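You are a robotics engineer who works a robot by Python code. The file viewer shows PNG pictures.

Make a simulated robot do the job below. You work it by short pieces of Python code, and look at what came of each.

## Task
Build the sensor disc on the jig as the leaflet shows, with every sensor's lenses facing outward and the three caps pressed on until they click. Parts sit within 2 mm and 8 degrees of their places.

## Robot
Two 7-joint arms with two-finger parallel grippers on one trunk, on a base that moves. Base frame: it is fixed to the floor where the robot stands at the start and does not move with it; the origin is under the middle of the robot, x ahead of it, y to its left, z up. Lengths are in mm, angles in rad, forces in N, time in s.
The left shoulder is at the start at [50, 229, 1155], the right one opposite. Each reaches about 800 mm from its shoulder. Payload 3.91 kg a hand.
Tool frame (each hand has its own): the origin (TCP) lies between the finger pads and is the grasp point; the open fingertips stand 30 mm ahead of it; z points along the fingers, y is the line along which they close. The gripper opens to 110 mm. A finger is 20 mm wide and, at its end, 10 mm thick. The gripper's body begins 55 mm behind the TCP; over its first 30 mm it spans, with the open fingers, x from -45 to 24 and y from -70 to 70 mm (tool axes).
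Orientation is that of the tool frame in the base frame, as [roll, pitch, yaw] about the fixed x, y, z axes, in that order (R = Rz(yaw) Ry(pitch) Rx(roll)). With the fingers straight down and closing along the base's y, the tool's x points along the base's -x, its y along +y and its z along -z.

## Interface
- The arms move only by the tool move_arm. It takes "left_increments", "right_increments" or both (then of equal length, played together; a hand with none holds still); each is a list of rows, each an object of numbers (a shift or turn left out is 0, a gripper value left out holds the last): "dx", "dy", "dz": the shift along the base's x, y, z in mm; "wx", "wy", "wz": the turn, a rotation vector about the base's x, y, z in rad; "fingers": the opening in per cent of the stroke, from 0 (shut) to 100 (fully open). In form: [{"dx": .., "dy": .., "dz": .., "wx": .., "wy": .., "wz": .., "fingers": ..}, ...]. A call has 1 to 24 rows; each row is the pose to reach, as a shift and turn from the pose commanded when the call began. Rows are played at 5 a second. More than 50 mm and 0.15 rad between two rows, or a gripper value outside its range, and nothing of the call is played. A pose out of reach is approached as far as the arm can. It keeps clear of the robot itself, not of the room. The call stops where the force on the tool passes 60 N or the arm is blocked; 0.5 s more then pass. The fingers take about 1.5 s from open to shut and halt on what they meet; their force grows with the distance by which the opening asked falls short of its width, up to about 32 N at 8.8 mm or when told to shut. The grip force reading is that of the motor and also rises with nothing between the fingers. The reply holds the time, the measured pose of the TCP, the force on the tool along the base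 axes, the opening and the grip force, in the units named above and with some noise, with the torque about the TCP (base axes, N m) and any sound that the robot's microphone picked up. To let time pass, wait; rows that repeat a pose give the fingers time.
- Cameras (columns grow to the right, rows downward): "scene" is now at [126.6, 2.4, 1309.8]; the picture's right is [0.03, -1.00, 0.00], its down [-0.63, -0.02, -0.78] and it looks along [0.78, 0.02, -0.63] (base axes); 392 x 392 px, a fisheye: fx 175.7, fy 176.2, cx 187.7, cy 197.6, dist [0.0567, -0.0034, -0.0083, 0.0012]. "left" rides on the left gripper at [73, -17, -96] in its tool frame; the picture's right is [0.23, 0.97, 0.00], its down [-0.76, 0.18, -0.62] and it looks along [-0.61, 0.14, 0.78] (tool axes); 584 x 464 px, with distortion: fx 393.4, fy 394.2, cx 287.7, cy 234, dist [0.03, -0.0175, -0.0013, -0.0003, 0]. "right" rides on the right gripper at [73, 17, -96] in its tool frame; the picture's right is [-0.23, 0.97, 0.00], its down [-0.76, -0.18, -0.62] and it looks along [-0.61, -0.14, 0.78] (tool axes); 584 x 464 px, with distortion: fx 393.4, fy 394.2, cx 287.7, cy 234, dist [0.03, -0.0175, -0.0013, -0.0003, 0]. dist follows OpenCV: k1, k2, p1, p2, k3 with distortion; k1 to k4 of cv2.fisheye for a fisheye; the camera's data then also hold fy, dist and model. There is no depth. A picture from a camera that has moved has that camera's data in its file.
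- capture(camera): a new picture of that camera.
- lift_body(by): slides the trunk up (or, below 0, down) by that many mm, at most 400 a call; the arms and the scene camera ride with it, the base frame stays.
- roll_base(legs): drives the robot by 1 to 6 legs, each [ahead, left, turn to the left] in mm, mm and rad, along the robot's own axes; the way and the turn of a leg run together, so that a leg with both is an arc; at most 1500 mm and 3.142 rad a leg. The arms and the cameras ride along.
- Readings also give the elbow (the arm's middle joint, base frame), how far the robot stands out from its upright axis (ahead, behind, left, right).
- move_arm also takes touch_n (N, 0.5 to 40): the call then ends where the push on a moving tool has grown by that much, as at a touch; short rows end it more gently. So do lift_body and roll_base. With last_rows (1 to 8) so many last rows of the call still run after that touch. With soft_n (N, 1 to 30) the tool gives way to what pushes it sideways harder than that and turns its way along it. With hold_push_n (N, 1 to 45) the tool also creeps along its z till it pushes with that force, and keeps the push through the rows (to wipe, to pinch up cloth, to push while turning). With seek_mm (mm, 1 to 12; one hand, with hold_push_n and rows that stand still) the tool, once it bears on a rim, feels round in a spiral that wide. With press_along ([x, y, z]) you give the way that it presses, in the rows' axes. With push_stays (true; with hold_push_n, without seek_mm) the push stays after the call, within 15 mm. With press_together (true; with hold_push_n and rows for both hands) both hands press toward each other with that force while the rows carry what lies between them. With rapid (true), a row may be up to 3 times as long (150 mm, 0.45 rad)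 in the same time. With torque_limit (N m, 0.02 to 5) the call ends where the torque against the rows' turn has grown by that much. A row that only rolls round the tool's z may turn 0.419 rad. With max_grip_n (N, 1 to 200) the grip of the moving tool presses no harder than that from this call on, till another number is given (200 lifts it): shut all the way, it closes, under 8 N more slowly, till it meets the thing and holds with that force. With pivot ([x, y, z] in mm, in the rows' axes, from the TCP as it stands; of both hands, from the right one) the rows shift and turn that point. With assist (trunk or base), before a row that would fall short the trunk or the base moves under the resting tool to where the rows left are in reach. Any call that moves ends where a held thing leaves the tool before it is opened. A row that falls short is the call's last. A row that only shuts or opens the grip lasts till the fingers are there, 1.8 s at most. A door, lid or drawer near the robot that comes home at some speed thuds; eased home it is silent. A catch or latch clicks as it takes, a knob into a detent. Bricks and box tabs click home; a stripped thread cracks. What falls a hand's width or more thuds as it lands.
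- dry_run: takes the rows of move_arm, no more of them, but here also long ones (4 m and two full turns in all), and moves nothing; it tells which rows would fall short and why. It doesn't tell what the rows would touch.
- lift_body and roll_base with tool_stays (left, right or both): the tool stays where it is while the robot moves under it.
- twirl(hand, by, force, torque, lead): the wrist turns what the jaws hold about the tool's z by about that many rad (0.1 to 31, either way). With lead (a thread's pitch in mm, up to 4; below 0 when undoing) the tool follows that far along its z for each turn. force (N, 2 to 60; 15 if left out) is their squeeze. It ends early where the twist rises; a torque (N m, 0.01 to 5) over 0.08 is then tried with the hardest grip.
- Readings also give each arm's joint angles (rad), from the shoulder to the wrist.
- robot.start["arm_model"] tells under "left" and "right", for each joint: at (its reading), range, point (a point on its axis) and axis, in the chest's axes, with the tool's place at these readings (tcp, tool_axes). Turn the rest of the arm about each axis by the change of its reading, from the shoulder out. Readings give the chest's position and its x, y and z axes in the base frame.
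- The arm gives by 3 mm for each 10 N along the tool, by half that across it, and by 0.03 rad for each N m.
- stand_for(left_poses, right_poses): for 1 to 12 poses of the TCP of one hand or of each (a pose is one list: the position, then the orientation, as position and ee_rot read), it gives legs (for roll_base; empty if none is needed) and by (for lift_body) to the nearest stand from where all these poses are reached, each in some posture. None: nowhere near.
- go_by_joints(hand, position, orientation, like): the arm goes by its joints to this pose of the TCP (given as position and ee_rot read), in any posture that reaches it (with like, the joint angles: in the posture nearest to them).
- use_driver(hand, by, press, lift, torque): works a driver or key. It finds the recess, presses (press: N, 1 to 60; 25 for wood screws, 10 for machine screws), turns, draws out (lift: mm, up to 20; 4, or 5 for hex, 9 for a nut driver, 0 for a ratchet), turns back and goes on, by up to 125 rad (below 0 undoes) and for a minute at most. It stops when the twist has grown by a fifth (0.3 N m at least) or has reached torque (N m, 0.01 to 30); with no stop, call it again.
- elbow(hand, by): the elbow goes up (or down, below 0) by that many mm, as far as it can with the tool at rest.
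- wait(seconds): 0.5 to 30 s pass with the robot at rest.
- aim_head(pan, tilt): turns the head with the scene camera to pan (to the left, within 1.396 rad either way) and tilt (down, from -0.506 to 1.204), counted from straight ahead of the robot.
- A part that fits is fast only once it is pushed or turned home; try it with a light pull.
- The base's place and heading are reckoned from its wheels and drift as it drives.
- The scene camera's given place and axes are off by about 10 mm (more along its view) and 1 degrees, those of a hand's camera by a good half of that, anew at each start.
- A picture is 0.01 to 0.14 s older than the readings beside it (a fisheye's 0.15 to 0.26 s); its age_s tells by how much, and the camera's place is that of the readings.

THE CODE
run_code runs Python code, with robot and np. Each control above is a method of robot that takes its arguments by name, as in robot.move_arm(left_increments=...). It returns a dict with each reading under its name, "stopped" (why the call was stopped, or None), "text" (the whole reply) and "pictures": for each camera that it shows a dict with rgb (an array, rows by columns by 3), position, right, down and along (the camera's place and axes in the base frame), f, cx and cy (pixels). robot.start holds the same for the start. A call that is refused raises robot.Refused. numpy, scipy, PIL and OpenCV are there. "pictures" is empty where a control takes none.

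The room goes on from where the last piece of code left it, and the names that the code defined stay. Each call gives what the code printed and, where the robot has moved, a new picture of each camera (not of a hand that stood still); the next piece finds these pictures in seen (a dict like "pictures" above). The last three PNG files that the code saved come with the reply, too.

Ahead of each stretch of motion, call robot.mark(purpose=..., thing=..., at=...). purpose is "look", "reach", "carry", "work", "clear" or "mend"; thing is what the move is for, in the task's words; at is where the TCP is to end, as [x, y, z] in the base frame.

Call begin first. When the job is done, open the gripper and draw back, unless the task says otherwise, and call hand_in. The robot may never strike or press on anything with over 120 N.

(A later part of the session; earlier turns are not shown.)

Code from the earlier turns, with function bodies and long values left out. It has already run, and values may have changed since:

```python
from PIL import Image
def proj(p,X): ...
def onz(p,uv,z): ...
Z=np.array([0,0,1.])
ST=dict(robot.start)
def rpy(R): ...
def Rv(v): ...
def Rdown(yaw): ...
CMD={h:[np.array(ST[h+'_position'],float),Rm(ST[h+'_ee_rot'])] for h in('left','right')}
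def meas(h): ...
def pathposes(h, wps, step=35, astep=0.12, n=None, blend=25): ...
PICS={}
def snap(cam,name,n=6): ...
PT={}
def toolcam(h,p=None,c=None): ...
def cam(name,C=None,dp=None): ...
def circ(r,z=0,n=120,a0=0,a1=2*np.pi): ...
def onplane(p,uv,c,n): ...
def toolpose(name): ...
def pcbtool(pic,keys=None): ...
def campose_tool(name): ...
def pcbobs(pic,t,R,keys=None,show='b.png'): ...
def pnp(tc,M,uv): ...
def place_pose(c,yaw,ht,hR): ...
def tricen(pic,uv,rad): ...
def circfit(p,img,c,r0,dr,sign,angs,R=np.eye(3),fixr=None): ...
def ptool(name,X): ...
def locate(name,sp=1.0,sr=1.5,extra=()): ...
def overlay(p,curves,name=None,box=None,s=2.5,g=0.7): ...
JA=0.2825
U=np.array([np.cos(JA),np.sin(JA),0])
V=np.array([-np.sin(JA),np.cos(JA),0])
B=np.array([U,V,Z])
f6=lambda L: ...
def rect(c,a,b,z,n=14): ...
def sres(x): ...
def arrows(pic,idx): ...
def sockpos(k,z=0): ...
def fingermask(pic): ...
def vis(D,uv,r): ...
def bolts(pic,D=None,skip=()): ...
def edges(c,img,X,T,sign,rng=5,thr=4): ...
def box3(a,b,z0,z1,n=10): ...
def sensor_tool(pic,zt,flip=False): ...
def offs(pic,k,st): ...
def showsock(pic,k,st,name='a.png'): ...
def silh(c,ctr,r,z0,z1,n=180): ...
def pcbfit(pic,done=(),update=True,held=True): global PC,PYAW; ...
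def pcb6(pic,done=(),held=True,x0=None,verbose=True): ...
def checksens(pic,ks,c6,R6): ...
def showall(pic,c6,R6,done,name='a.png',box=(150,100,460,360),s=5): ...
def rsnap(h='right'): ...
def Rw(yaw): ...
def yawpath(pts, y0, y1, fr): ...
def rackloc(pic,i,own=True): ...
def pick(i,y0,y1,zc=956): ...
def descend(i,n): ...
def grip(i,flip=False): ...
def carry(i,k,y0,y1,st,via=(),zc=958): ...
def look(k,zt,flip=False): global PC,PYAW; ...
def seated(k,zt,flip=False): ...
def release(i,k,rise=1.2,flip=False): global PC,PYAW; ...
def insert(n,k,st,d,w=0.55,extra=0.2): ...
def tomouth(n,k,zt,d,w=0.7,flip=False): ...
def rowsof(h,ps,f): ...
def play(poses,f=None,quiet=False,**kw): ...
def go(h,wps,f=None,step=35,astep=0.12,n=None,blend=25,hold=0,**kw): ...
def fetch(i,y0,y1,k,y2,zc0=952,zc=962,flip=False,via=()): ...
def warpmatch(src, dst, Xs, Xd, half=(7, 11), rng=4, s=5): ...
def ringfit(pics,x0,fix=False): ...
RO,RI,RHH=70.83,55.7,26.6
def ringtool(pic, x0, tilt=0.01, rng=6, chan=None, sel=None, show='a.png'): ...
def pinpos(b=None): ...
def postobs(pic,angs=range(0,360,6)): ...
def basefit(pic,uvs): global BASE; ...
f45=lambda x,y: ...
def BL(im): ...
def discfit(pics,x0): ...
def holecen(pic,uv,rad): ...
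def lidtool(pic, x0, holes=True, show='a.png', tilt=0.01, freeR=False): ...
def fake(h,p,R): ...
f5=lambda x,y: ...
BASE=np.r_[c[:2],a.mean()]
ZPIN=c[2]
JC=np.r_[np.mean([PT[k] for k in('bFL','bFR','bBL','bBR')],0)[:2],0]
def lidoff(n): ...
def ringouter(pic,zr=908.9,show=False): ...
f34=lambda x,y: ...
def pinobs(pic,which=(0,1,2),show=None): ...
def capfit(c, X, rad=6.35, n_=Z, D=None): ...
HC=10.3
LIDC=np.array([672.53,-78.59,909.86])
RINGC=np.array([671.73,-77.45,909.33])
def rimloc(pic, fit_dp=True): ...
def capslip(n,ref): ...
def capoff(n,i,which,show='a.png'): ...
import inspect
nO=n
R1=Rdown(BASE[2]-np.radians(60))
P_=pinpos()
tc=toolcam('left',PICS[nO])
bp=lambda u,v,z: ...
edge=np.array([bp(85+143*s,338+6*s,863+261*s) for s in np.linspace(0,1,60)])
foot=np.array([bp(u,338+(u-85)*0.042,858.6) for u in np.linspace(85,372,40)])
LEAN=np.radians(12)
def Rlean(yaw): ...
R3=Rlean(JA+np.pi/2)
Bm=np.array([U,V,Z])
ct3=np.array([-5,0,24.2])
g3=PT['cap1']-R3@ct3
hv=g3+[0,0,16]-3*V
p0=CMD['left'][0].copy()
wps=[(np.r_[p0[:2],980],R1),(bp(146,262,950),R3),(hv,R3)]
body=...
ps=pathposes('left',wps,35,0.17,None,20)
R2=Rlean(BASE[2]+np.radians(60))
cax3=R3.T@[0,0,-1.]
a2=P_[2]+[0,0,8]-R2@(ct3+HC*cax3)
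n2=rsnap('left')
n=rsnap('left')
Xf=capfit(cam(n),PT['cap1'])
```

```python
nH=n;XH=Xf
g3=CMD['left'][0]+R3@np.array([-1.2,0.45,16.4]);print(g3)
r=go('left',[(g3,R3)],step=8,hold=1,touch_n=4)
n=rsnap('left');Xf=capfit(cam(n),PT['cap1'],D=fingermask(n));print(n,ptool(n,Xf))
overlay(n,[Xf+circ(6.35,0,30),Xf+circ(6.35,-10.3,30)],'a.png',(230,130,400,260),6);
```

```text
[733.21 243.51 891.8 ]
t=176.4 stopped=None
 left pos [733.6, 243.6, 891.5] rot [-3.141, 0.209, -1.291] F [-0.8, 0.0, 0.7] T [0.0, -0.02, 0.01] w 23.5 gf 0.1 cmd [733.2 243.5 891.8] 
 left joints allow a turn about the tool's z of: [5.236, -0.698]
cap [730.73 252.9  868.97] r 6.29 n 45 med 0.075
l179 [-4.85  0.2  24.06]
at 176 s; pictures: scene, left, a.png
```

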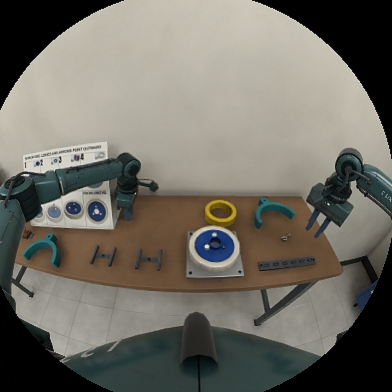

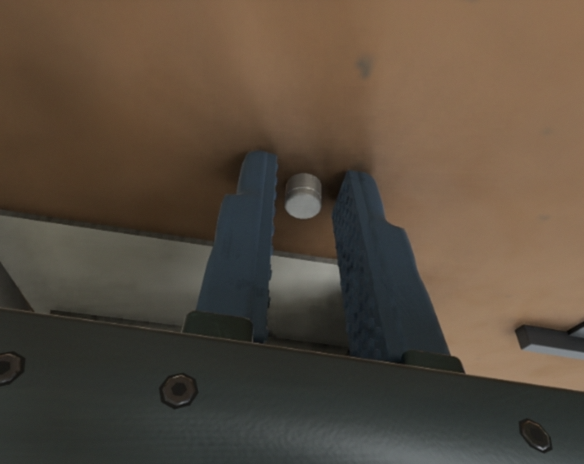

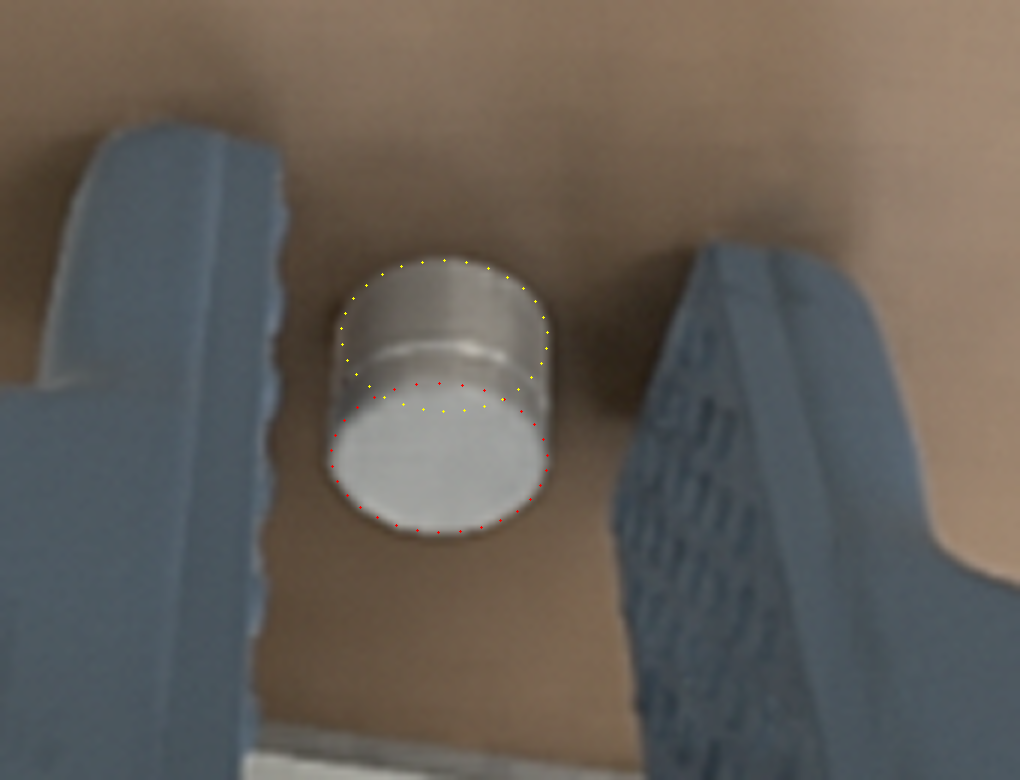

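```python
nO=n;g3=CMD['left'][0].copy()
r=play({'left':[(g3,R3)]*2},{'left':0},max_grip_n=200)
nC=rsnap('left')
ct=np.array([-4.95,0.2,24.2]);cax=toolpose(nO)[1].T@[0,0,-1.];tc=toolcam('left',PICS[nC]);print(cax)
e1=np.cross(cax,[0,1,0]);Q=np.c_[e1,np.cross(cax,e1),cax]
overlay(tc,[ct+circ(6.4,0,30)@Q.T,ct+circ(6.4,HC,30)@Q.T],'a.png',(230,130,400,260),6);capslip(nC,nO)
```

```text
t=177.3 stopped=None
 left pos [733.6, 243.5, 891.5] rot [-3.141, 0.209, -1.291] F [0.0, 0.7, 0.5] T [0.01, 0.0, -0.02] w 11.7 gf 31.6 cmd [733.2 243.5 891.8] 
 left_mean force: [0.15, -0.02, 0.24] | right_mean force: [-0.11, -0.12, -0.17] | left joints allow a turn about the tool's z of: [5.236, -0.698]
[0.21 0.   0.98]
cap edge shift px [0.5 0.2]
at 177 s; pictures: scene, left, a.png
```

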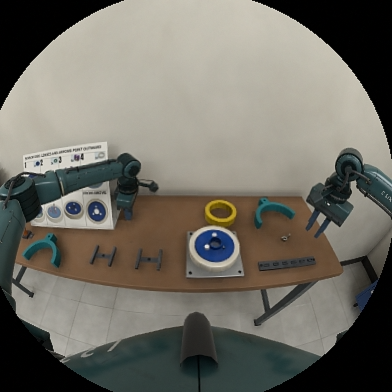

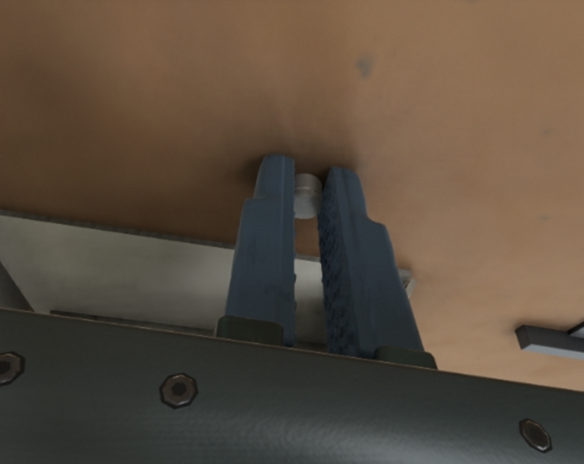

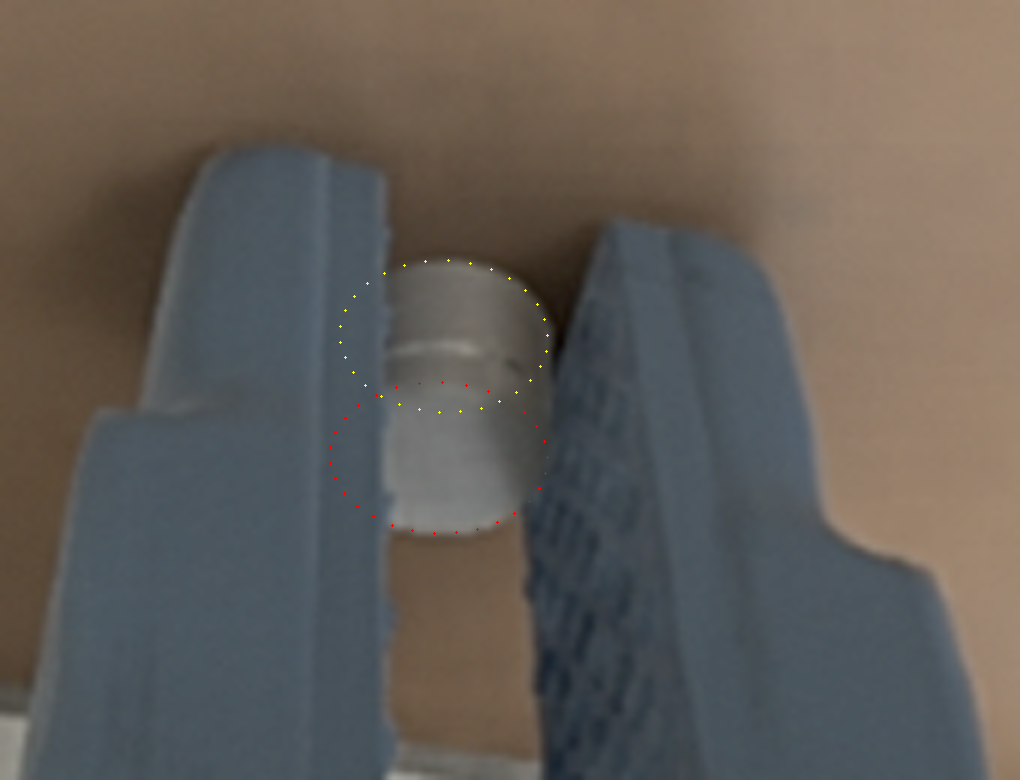

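```python
ct=np.array([-5.0,0.2,24.2])
a2=P_[2]+[0,0,8]-R2@(ct+HC*cax)-np.array([-0.1,-0.4,-0.2])
pr,Rr=CMD['right'];print('camera gap',np.linalg.norm(pr+Rr@[73,17,-96]-(a2+R2@[73,-17,-96])))
p0=CMD['left'][0].copy()
wps=[(p0+[0,0,30]-7*V,R3),(bp(135,235,966),R3),(np.r_[a2[:2],980],R2),(a2,R2)]
ps=pathposes('left',wps,35,0.12,None,16)
t=robot.dry_run(left_increments=rowsof('left',ps,None))['text'];print(len(ps),t,[(Bm@(p-JC)).round().tolist() for p,_ in ps[-5:]])
assert 'every row' in t
robot.mark(purpose='carry',thing='cap 3',at=[float(a2[0]),float(a2[1]),float(a2[2]-8)])
r=go('left',wps,step=35,blend=16,hold=1)
n=rsnap('left');d=capoff(n,2,())
```

```text
camera gap 103.69176252640462
16 every row is in reach [[18.0, 32.0, 977.0], [3.0, 6.0, 978.0], [-12.0, -19.0, 979.0], [-19.0, -31.0, 970.0], [-19.0, -31.0, 958.0]]
t=181.1 stopped=None
 left pos [661.3, -112.4, 959.3] rot [3.141, 0.206, -1.823] F [0.0, 0.1, -0.3] T [0.04, 0.02, 0.01] w 11.7 gf 32.5 cmd [ 663.6 -113.4  958.2] 
 left joints allow a turn about the tool's z of: [5.585, -0.349]
l181 dp [ 0.2  -0.2   0.24 -0.33  1.18  1.01] n 58 63 ['bBR'] med 0.2
cap edge shift px [0.2 0.1]
>> pin-cap [ 2.12 -1.07 -9.47] tool [ 2.43 -2.34  9.16] cap axis [-0.003, -0.003, -1.0] err [-2.13  0.79  1.3 ]
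at 181 s; pictures: scene, left, a.png
```

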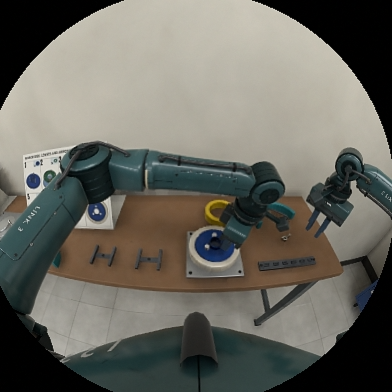

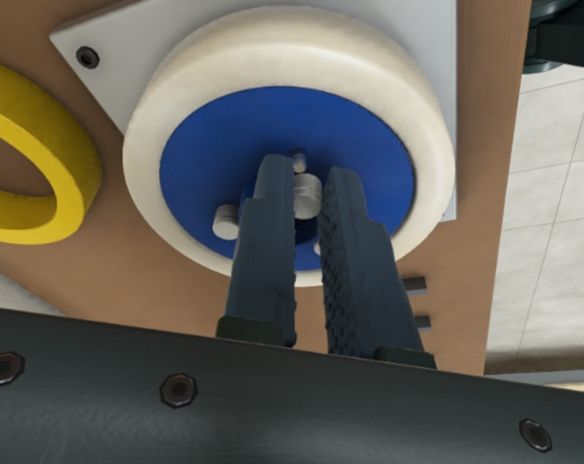

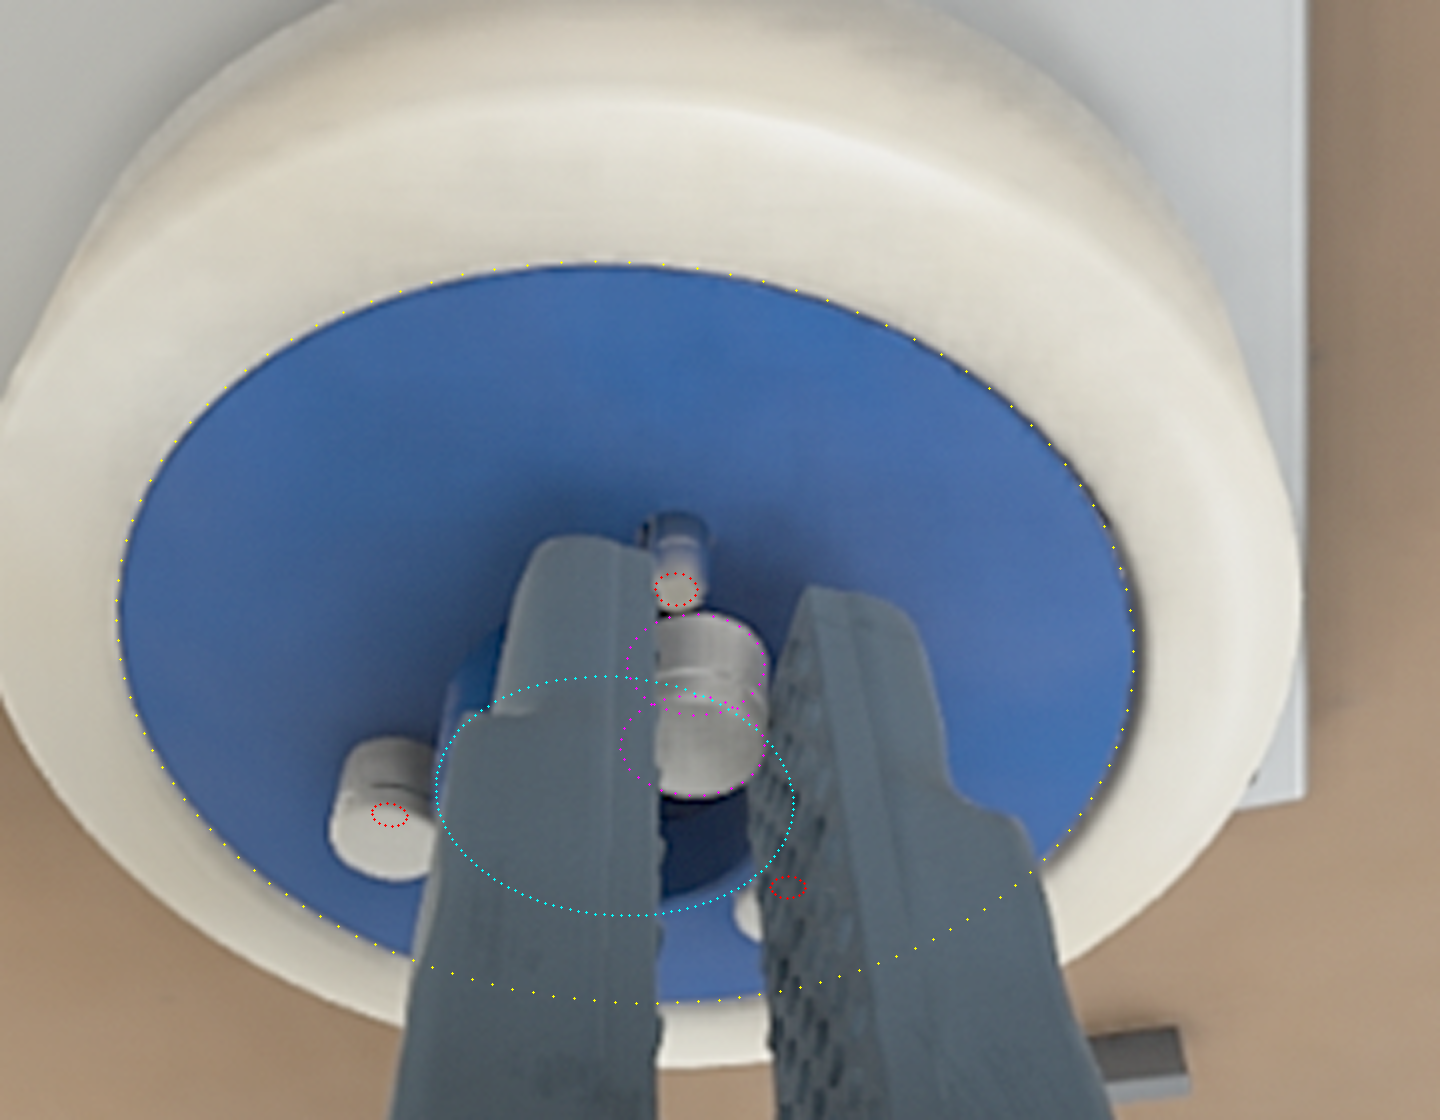

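```python
print(ST['left_joint angles'],ST['chest position']);print([j['range'] for j in robot.start['arm_model']['left']['joints']] if 'joints' in robot.start['arm_model']['left'] else robot.start['arm_model']['left'])
uv=pinobs(n,(2,));print(onz(cam(n),[uv[2]],ZPIN)[0]-P_[2])
m=rsnap('left');d=capoff(m,2,(2,),show=None)
print(rpy(R2),rpy(meas('left')[1]))
```

```text
[1.667, -0.117, -1.695, 1.473, 1.574, -1.627, 2.615] [259.6, -135.3, 1154.7]
{'at': [1.94657, 0.49498, -1.36747, 1.92073, 2.02423, -1.79821, 1.51495], 'range': [[-1.15192, 2.96706], [-0.40143, 2.56563], [-2.56563, 2.56563], [0.03491, 2.51327], [-2.86234, 2.86234], [-2.00713, 2.00713], [-3.00197, 3.00197]], 'point': [[50.0, 164.6, 0.0], [50.0, 229.0, 0.0], [126.1, 273.2, 30.0], [310.9, 359.0, 107.3], [334.2, 268.7, 137.5], [345.7, 70.3, 183.7], [345.6, 70.2, 128.7]], 'axis': [[0.0, -1.0, 0.0], [-0.367, 0.0, 0.9302], [-0.8186, -0.475, -0.323], [0.4487, -0.1778, -0.8758], [-0.0563, 0.9725, -0.2262], [-0.9983, -0.0577, 0.0004], [0.0003, 0.0009, 1.0]], 'slides': [False, False, False, False, False, False, False], 'tcp': [345.6, 70.1, -6.3], 'tool_axes': [[-1.0, -0.0019, 0.0003], [-0.0019, 1.0, -0.0009], [-0.0003, -0.0009, -1.0]]}
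[-0.12  0.56  0.  ]
l182 dp [ 0.19 -0.17  0.23 -0.39  1.08  1.05] n 58 64 ['bBR'] med 0.21
pin resid {2: [-0.12, 0.63, 0.0]}
cap edge shift px [0.2 0.1]
>> pin-cap [ 2.12 -1.1  -9.45] tool [ 2.45 -2.35  9.14] cap axis [-0.0029, -0.003, -1.0] err [-2.13  0.82  1.29]
[-3.14  0.21 -1.82] [ 3.14  0.21 -1.82]
at 181 s; pictures: none, as the robot has not moved
```

```python
g=CMD['left'][0]+np.array([1.5,-0.5,-7.2])
r=go('left',[(g,R2)],step=5,hold=0,touch_n=5)
n=rsnap('left');d=capoff(n,2,())
```

```text
t=182.2 stopped=None
 left pos [666.2, -112.7, 950.3] rot [3.141, 0.208, -1.823] F [-0.5, -0.8, -0.5] T [-0.03, 0.01, 0.0] w 11.7 gf 31.7 cmd [ 665.1 -113.9  951. ] 
 left joints allow a turn about the tool's z of: [5.585, -0.349]
l183 dp [-1.04 -0.94  0.71 -0.54  1.23  1.11] n 58 68 ['bBR'] med 0.28
cap edge shift px [-0.1  0. ]
>> pin-cap [-1.56 -0.09 -0.95] tool [0.66 1.49 0.84] cap axis [-0.0026, -0.0012, -1.0] err [ 0.04  0.25 -0.02]
at 182 s; pictures: scene, left, a.png
```

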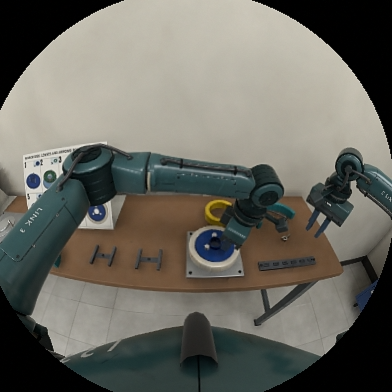

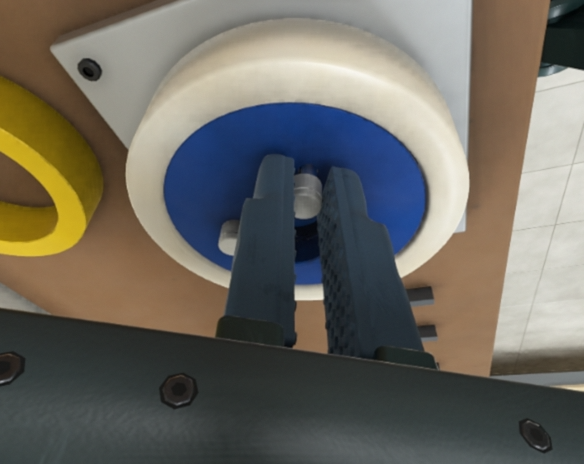

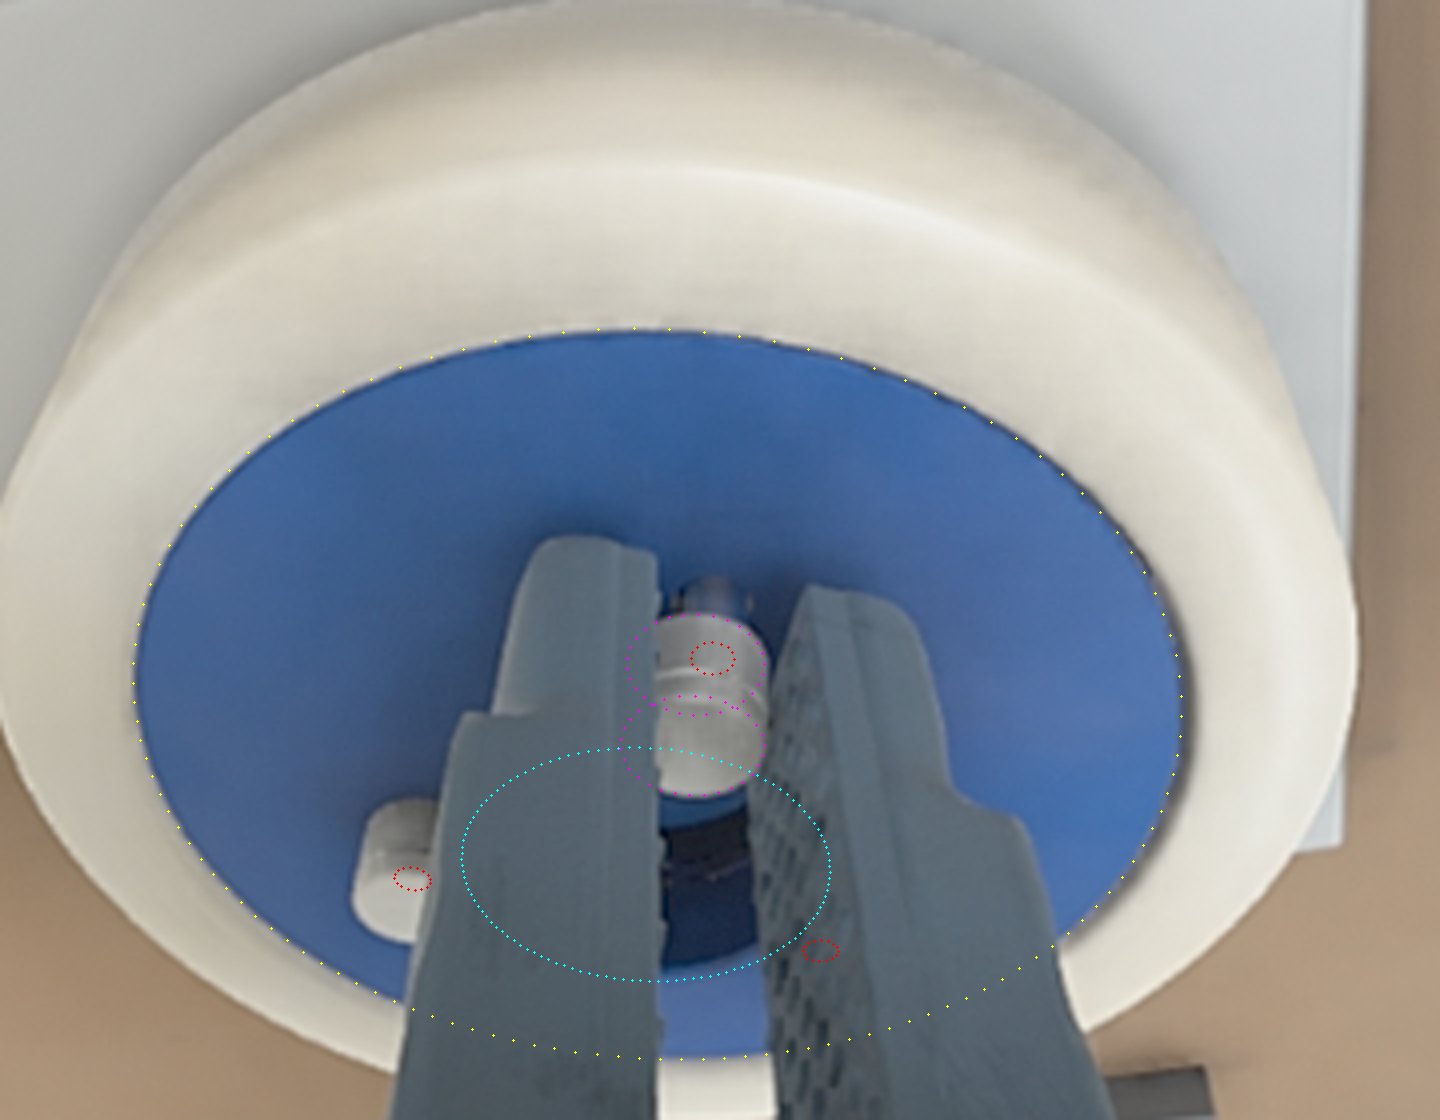

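```python
g=CMD['left'][0]+np.array([-1.5,0.2,-0.3])
r=play({'left':[(g,R2)]*2},touch_n=5)
n=rsnap('left');d=capoff(n,2,())
```

```text
t=182.8 stopped=None
 left pos [664.4, -112.8, 952.1] rot [3.141, 0.206, -1.823] F [-1.0, -0.1, -1.2] T [0.0, 0.02, -0.02] w 11.7 gf 31.8 cmd [ 663.6 -113.7  950.7] 
 left joints allow a turn about the tool's z of: [5.585, -0.349]
l184 dp [-0.56 -0.23 -1.11 -0.4   1.01  1.05] n 58 67 ['bBR'] med 0.25
cap edge shift px [-0.1  0. ]
>> pin-cap [-0.23 -0.64 -0.91] tool [0.85 0.06 0.76] cap axis [-0.0029, -0.003, -1.0] err [0.21 0.66 0.25]
at 183 s; pictures: scene, a.png
```

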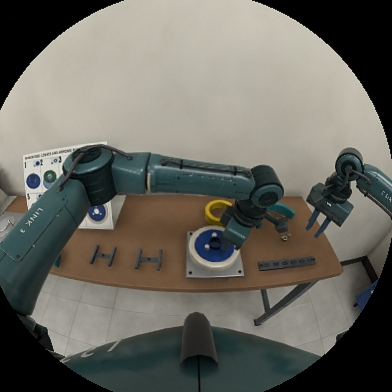

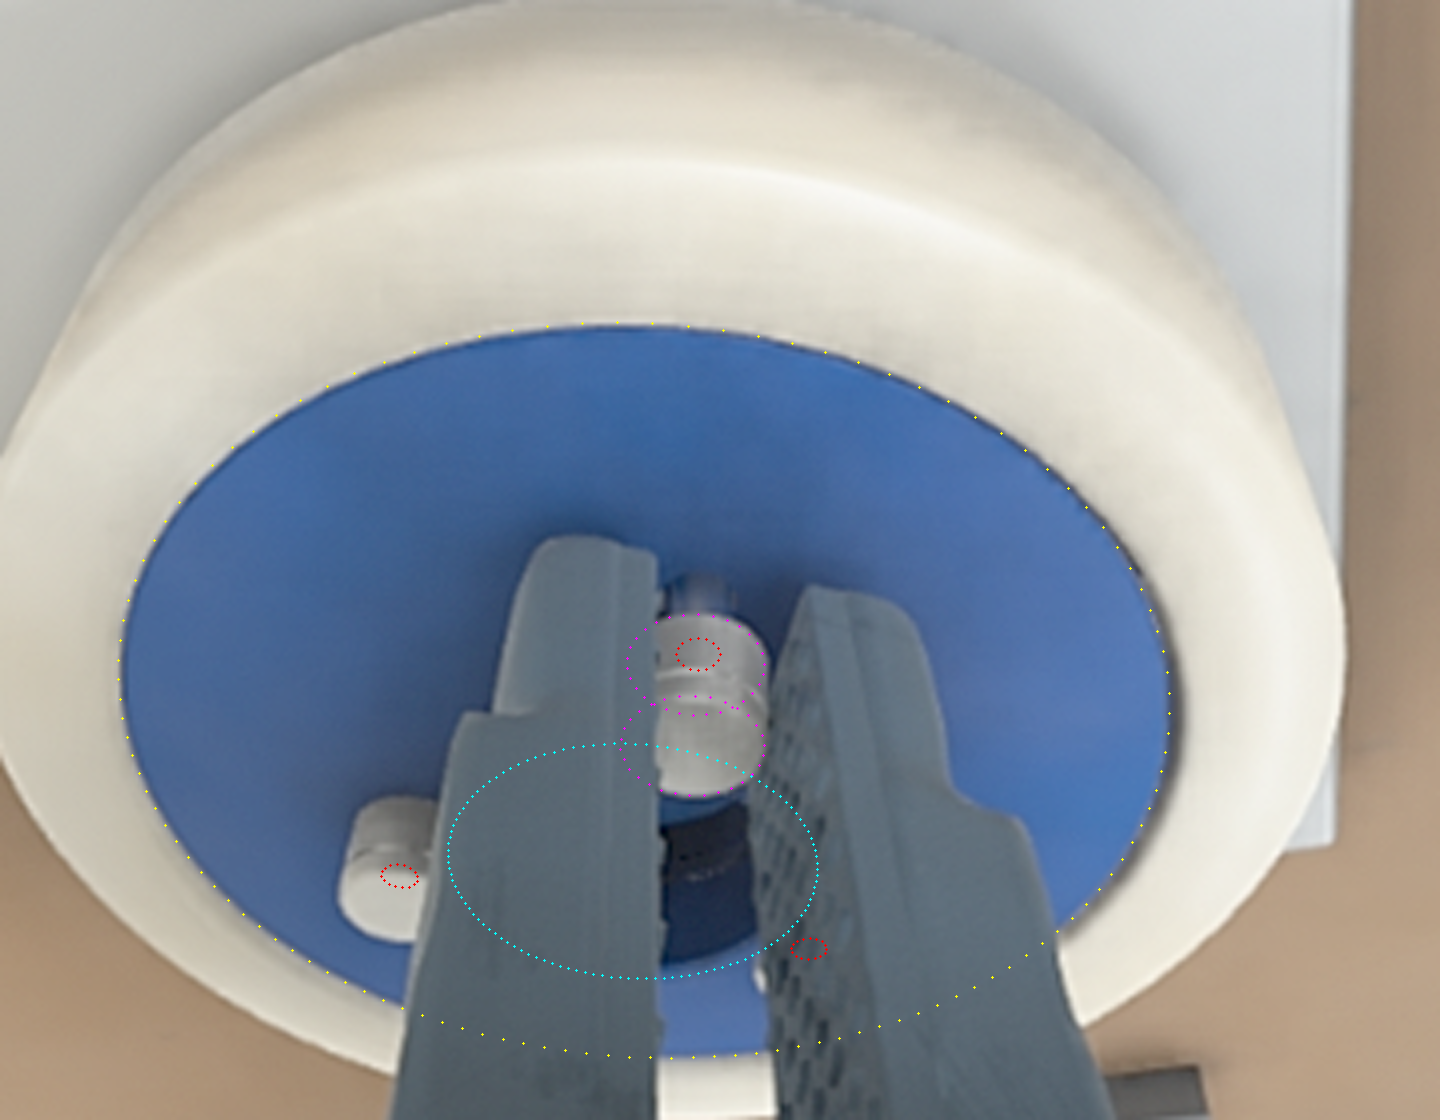

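```python
g=CMD['left'][0]+np.array([-0.1,-0.1,0]);ztip=g[2]-0.8
robot.mark(purpose='work',thing='cap 3',at=[float(g[0]),float(g[1]),float(ztip-7)])
r=play({'left':[(np.r_[g[:2],ztip+dz],R2) for dz in(-1.2,-3.4,-5.6,-7.8,-7.8)]},touch_n=9)
n=rsnap('left');d=capoff(n,2,())
```

```text
t=184.0 stopped=None
 left pos [663.5, -112.7, 943.7] rot [3.139, 0.216, -1.82] F [-0.4, 5.2, 5.3] T [0.19, 0.03, 0.03] w 11.7 gf 32.4 cmd [ 663.5 -113.8  942.1] 
 left joints allow a turn about the tool's z of: [5.585, -0.349]
l185 dp [ 0.47 -0.68 -0.1  -1.63  0.27  1.1 ] n 57 70 ['bBR'] med 0.26
cap edge shift px [-0.2  0.1]
>> pin-cap [-0.37 -0.59  6.38] tool [-0.71  0.23 -6.38] cap axis [-0.0016, 0.0059, -1.0] err [0.45 0.41 1.47]
at 184 s; pictures: scene, left, a.png
```

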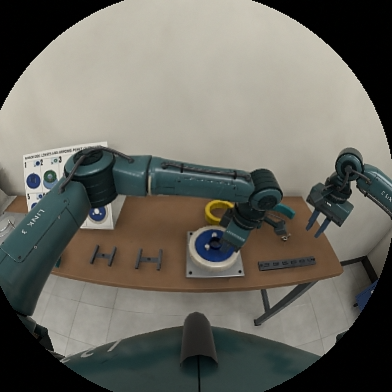

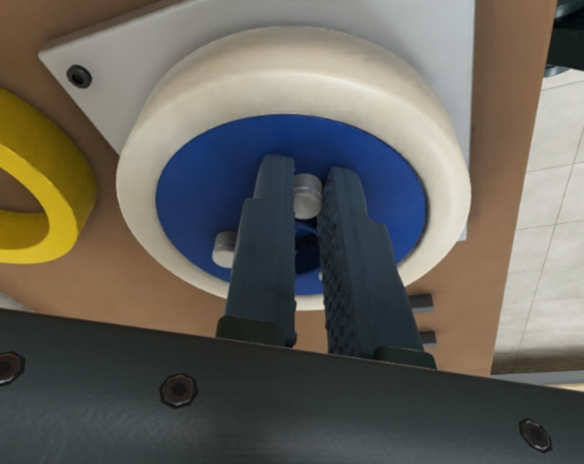

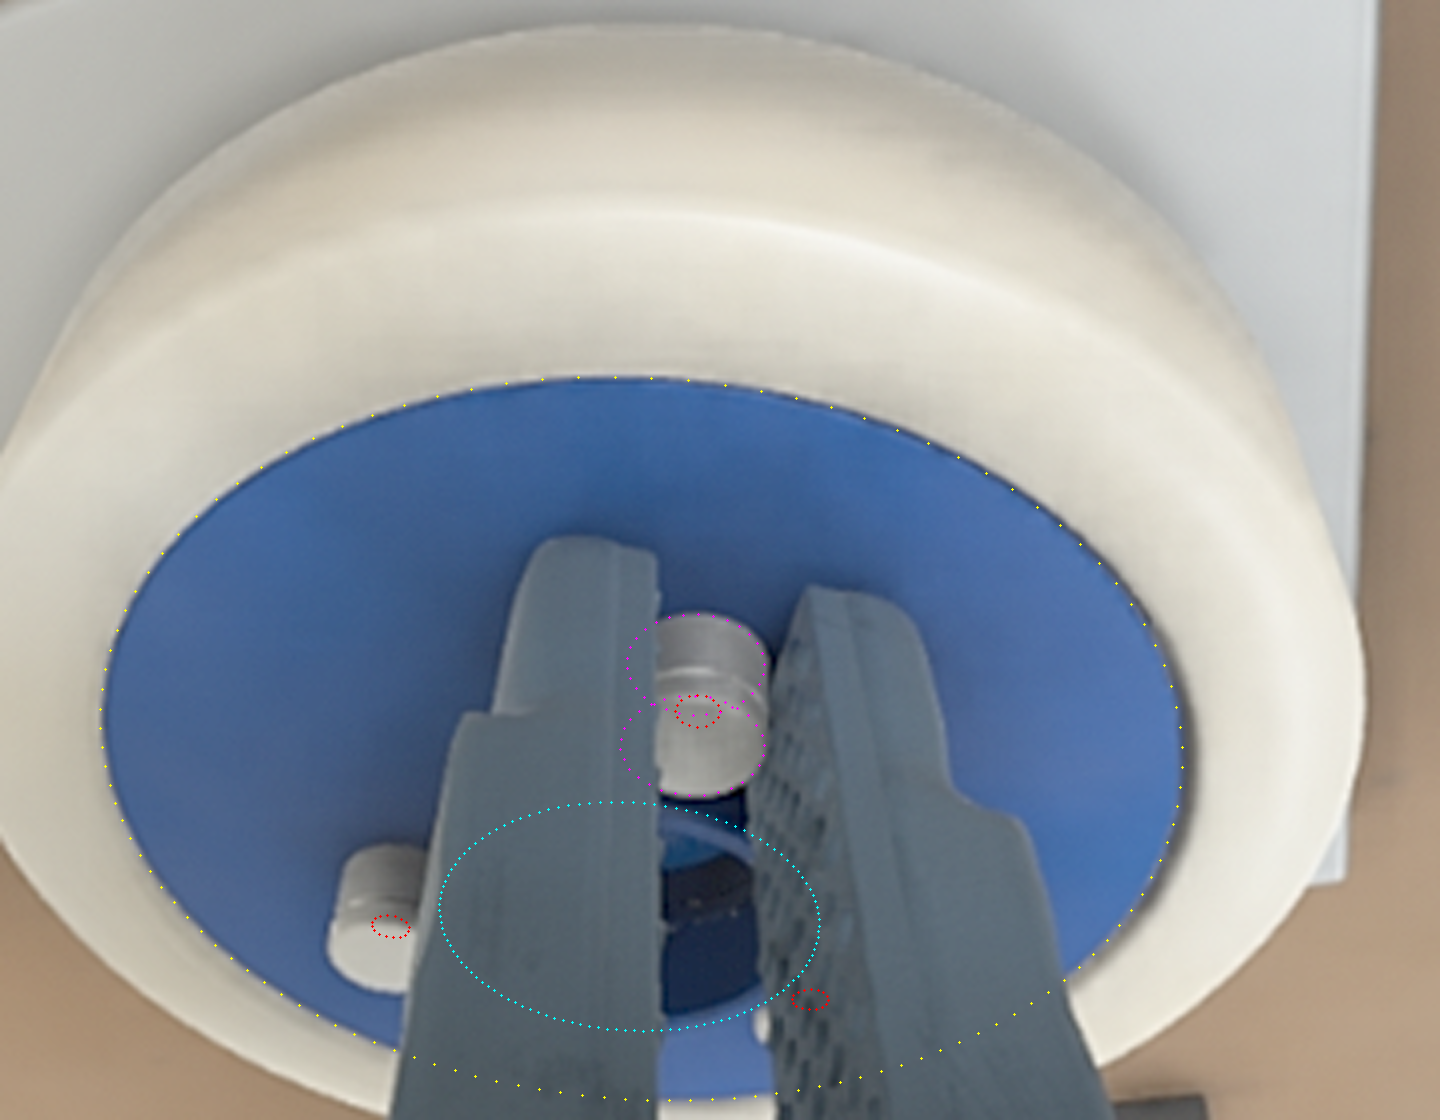

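```python
g=CMD['left'][0]+np.array([0.0,0.8,0])
r=play({'left':[(g-[0,0,dz],R2) for dz in(1.4,2.8,4.2,5.6,5.6,5.6)]},touch_n=22)
n=rsnap('left');d=capoff(n,2,())
```

```text
t=185.4 stopped=None
 left pos [663.4, -113.3, 942.7] rot [3.139, 0.216, -1.82] F [-2.1, 4.2, 12.2] T [0.21, 0.08, 0.01] w 11.7 gf 32.3 cmd [ 663.5 -113.   936.5] 
 left_mean force: [-2.35, 3.37, 12.81] | right_mean force: [-0.08, 0.02, -0.04] | left joints allow a turn about the tool's z of: [5.585, -0.349] | heard: snap
l186 dp [ 0.41  0.48 -0.16 -1.24  0.29  0.91] n 58 70 ['bBR'] med 0.25
cap edge shift px [-0.2  0. ]
>> pin-cap [-0.21 -1.17  7.43] tool [-0.43 -0.06 -7.51] cap axis [-0.0016, 0.0063, -1.0] err [0.29 0.17 6.01]
at 185 s; pictures: scene, a.png
```

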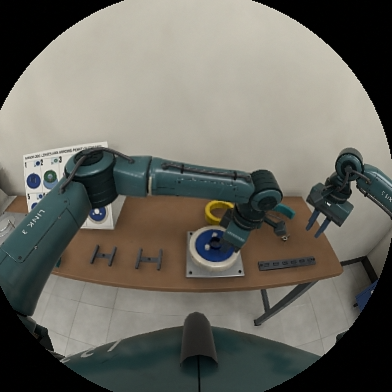

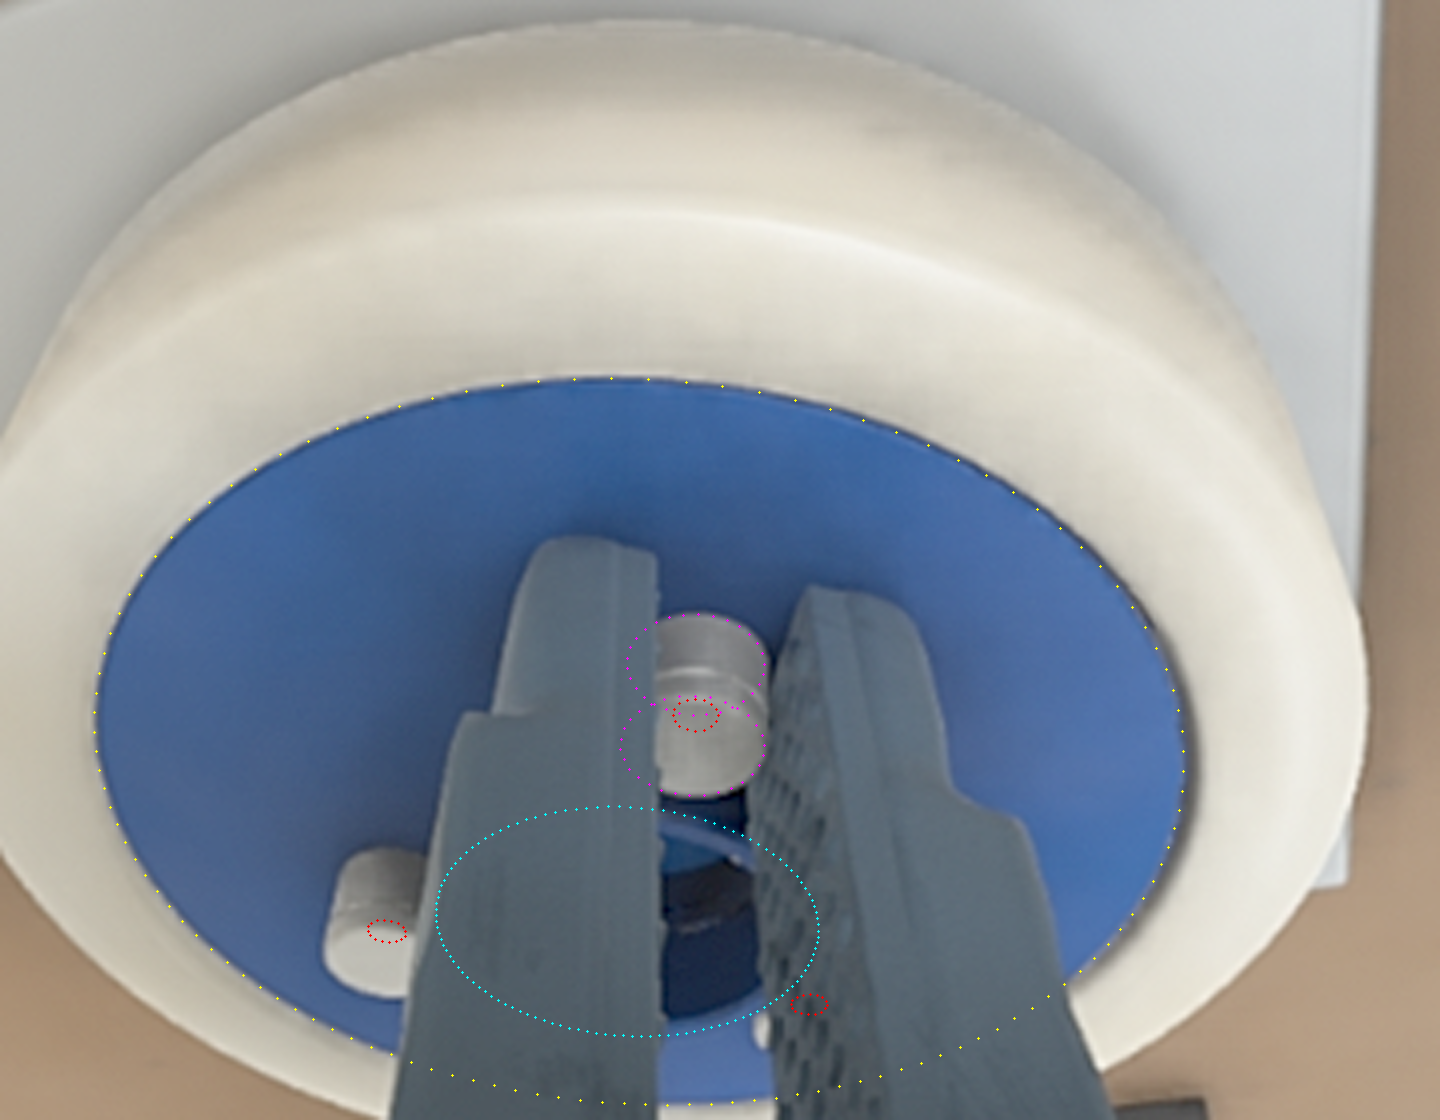

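```python
g=np.r_[CMD['left'][0][:2]+[-0.1,0.1],944.2]
r=play({'left':[(g-[0,0,3],R2),(g,R2),(g,R2),(g,R2),(g,R2)]})
n=rsnap('left');d=capoff(n,2,(),show=None)
```

```text
t=186.5 stopped=None
 left pos [665.1, -112.0, 942.9] rot [3.14, 0.207, -1.822] F [0.6, 1.2, -4.6] T [-0.06, 0.01, 0.02] w 11.7 gf 32.2 cmd [ 663.4 -112.9  944.2] 
 left_mean force: [-0.14, 1.01, -2.92] | right_mean force: [0.11, -0.18, 0.19] | left joints allow a turn about the tool's z of: [5.585, -0.349]
l187 dp [-1.12 -0.37  0.13  0.76 -0.32 -0.72] n 57 71 ['bBR'] med 0.2
cap edge shift px [-0.1  0. ]
>> pin-cap [-0.39 -1.38  7.02] tool [-0.04  0.05 -7.17] cap axis [-0.0022, -0.0006, -1.0] err [ 0.56  0.52 -1.17]
at 187 s; pictures: scene
```

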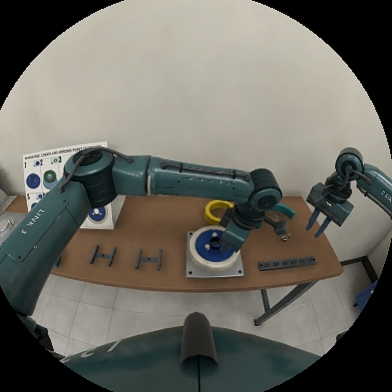

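```python
for (u,v,z,yw) in[(0,140,1030,0),(20,150,1040,-20),(30,130,1040,0),(40,150,1050,10),(40,150,1050,0)]:
    c=fake('left',bp(u,v,z),Rdown(JA+np.radians(yw)));q=proj(c,RINGC+circ(RO));print((u,v,z,yw),q.min(0).round(),q.max(0).round(),proj(c,P_).round().tolist())
ims=[]
for m,box in(('l181',(195,190,265,255)),('l177',(295,255,365,320)),('l185',(195,215,265,280))):
    if m=='l177': bolts(m);rimloc(m)
    ims.append(overlay(m,[np.r_[P_[0][:2],920.16]+circ(6.4,0,30),np.r_[P_[0][:2],909.86]+circ(6.4,0,30)],None,box,6))
Image.fromarray(np.hstack(ims)).save('a.png')
```

```text
(0, 140, 1030, 0) [-151. -179.] [171. 159.] [[22.0, 89.0], [61.0, 13.0], [-52.0, -15.0]]
(20, 150, 1040, -20) [-126.  -82.] [158. 192.] [[44.0, 136.0], [47.0, 57.0], [-39.0, 67.0]]
(30, 130, 1040, 0) [-132. -274.] [199. 109.] [[43.0, 26.0], [86.0, -62.0], [-31.0, -94.0]]
(40, 150, 1050, 10) [-155. -373.] [186.  33.] [[4.0, -75.0], [67.0, -163.0], [-57.0, -222.0]]
(40, 150, 1050, 0) [-165. -307.] [162.  77.] [[5.0, -12.0], [45.0, -105.0], [-71.0, -136.0]]
l177 dp [-0.61  0.61  0.61 -1.42  0.83  0.55] n 60 44 ['bFR', 'bBL'] med 0.26
at 187 s; pictures: a.png
```

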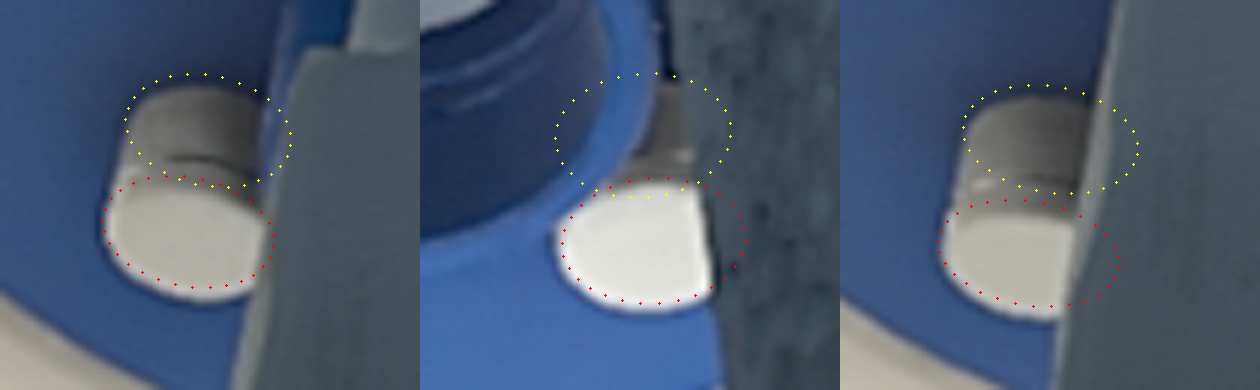

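```python
for (u,v,z,yw) in[(-60,110,1040,0),(-70,110,1050,10),(-50,100,1050,0),(-80,80,1050,20),(-90,70,1050,30)]:
    c=fake('left',bp(u,v,z),Rdown(JA+np.radians(yw)));q=proj(c,RINGC+circ(RO));print((u,v,z,yw),q.min(0).round(),q.max(0).round(),proj(c,P_).round().tolist())
p0=CMD['left'][0].copy();Rf=Rdown(JA+np.radians(10));pf=bp(-70,100,1050)
wps=[(np.r_[p0[:2],982],R2),(pf,Rf)]
print(robot.dry_run(left_increments=rowsof('left',pathposes('left',wps,35,0.12,None,16),None))['text'])
```

```text
(-60, 110, 1040, 0) [-29.  10.] [220. 234.] [[99.0, 188.0], [138.0, 138.0], [51.0, 119.0]]
(-70, 110, 1050, 10) [-43. -22.] [207. 212.] [[79.0, 161.0], [128.0, 119.0], [41.0, 85.0]]
(-50, 100, 1050, 0) [ -4. -11.] [240. 218.] [[121.0, 170.0], [160.0, 119.0], [75.0, 99.0]]
(-80, 80, 1050, 20) [ -9. -17.] [237. 215.] [[101.0, 161.0], [161.0, 130.0], [80.0, 85.0]]
(-90, 70, 1050, 30) [-17. -30.] [233. 209.] [[88.0, 149.0], [156.0, 129.0], [81.0, 71.0]]
every row is in reach
at 187 s; pictures: scene
```

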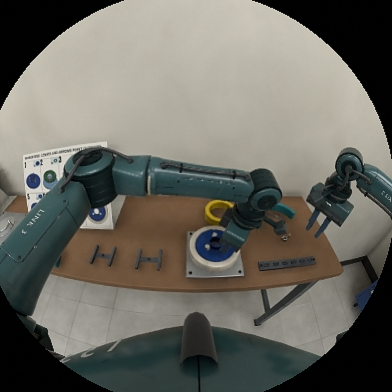

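```python
Rf=Rdown(JA+np.radians(20));pf=bp(-88,82,1058)
robot.mark(purpose='clear',thing='cap 3',at=[float(x) for x in pf])
r=play({'left':[(p0-[0,0,1.0],R2)]*2},{'left':21})
n3=rsnap('left')
r=go('left',[(np.r_[p0[:2],984],R2),(pf,Rf)],f=32,step=30,blend=16,hold=1)
nF=rsnap('left');bolts(nF);locate(nF);bolts(n3);rimloc(n3)
caps=[np.r_[q[:2],920.16]+circ(6.4,0,24) for q in P_]
overlay(nF,[np.vstack(caps),LIDC+circ(55),RINGC+circ(RO)],'a.png',(0,0,300,280),4)
overlay(n3,[np.vstack(caps),LIDC+circ(55),RINGC+circ(RO)],'b.png',(110,20,490,330),3);
```

```text
t=187.4 stopped=None
 left pos [663.8, -113.2, 943.1] rot [3.14, 0.205, -1.822] F [0.2, 0.1, 0.6] T [-0.01, -0.01, -0.04] w 22.8 gf 0.0 cmd [ 663.4 -112.9  943.2] 
 left joints allow a turn about the tool's z of: [5.585, -0.349]
t=190.0 stopped=None
 left pos [566.7, -21.9, 1056.1] rot [3.141, -0.005, -2.508] F [-0.4, 0.9, -0.2] T [-0.01, -0.01, -0.01] w 34.7 gf 0.1 cmd [ 565.4  -23.8 1058. ] 
 left joints allow a turn about the tool's z of: [5.061, -1.745]
l189 dp [-0.2  -1.27 -0.25 -0.44  0.09 -0.06] res {'bFL': [-0.0, -0.1]}
l188 dp [-0.63  0.48  0.67 -0.24  0.5  -0.77] n 56 71 ['bBR'] med 0.16
at 190 s; pictures: scene, left, a.png, b.png
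```

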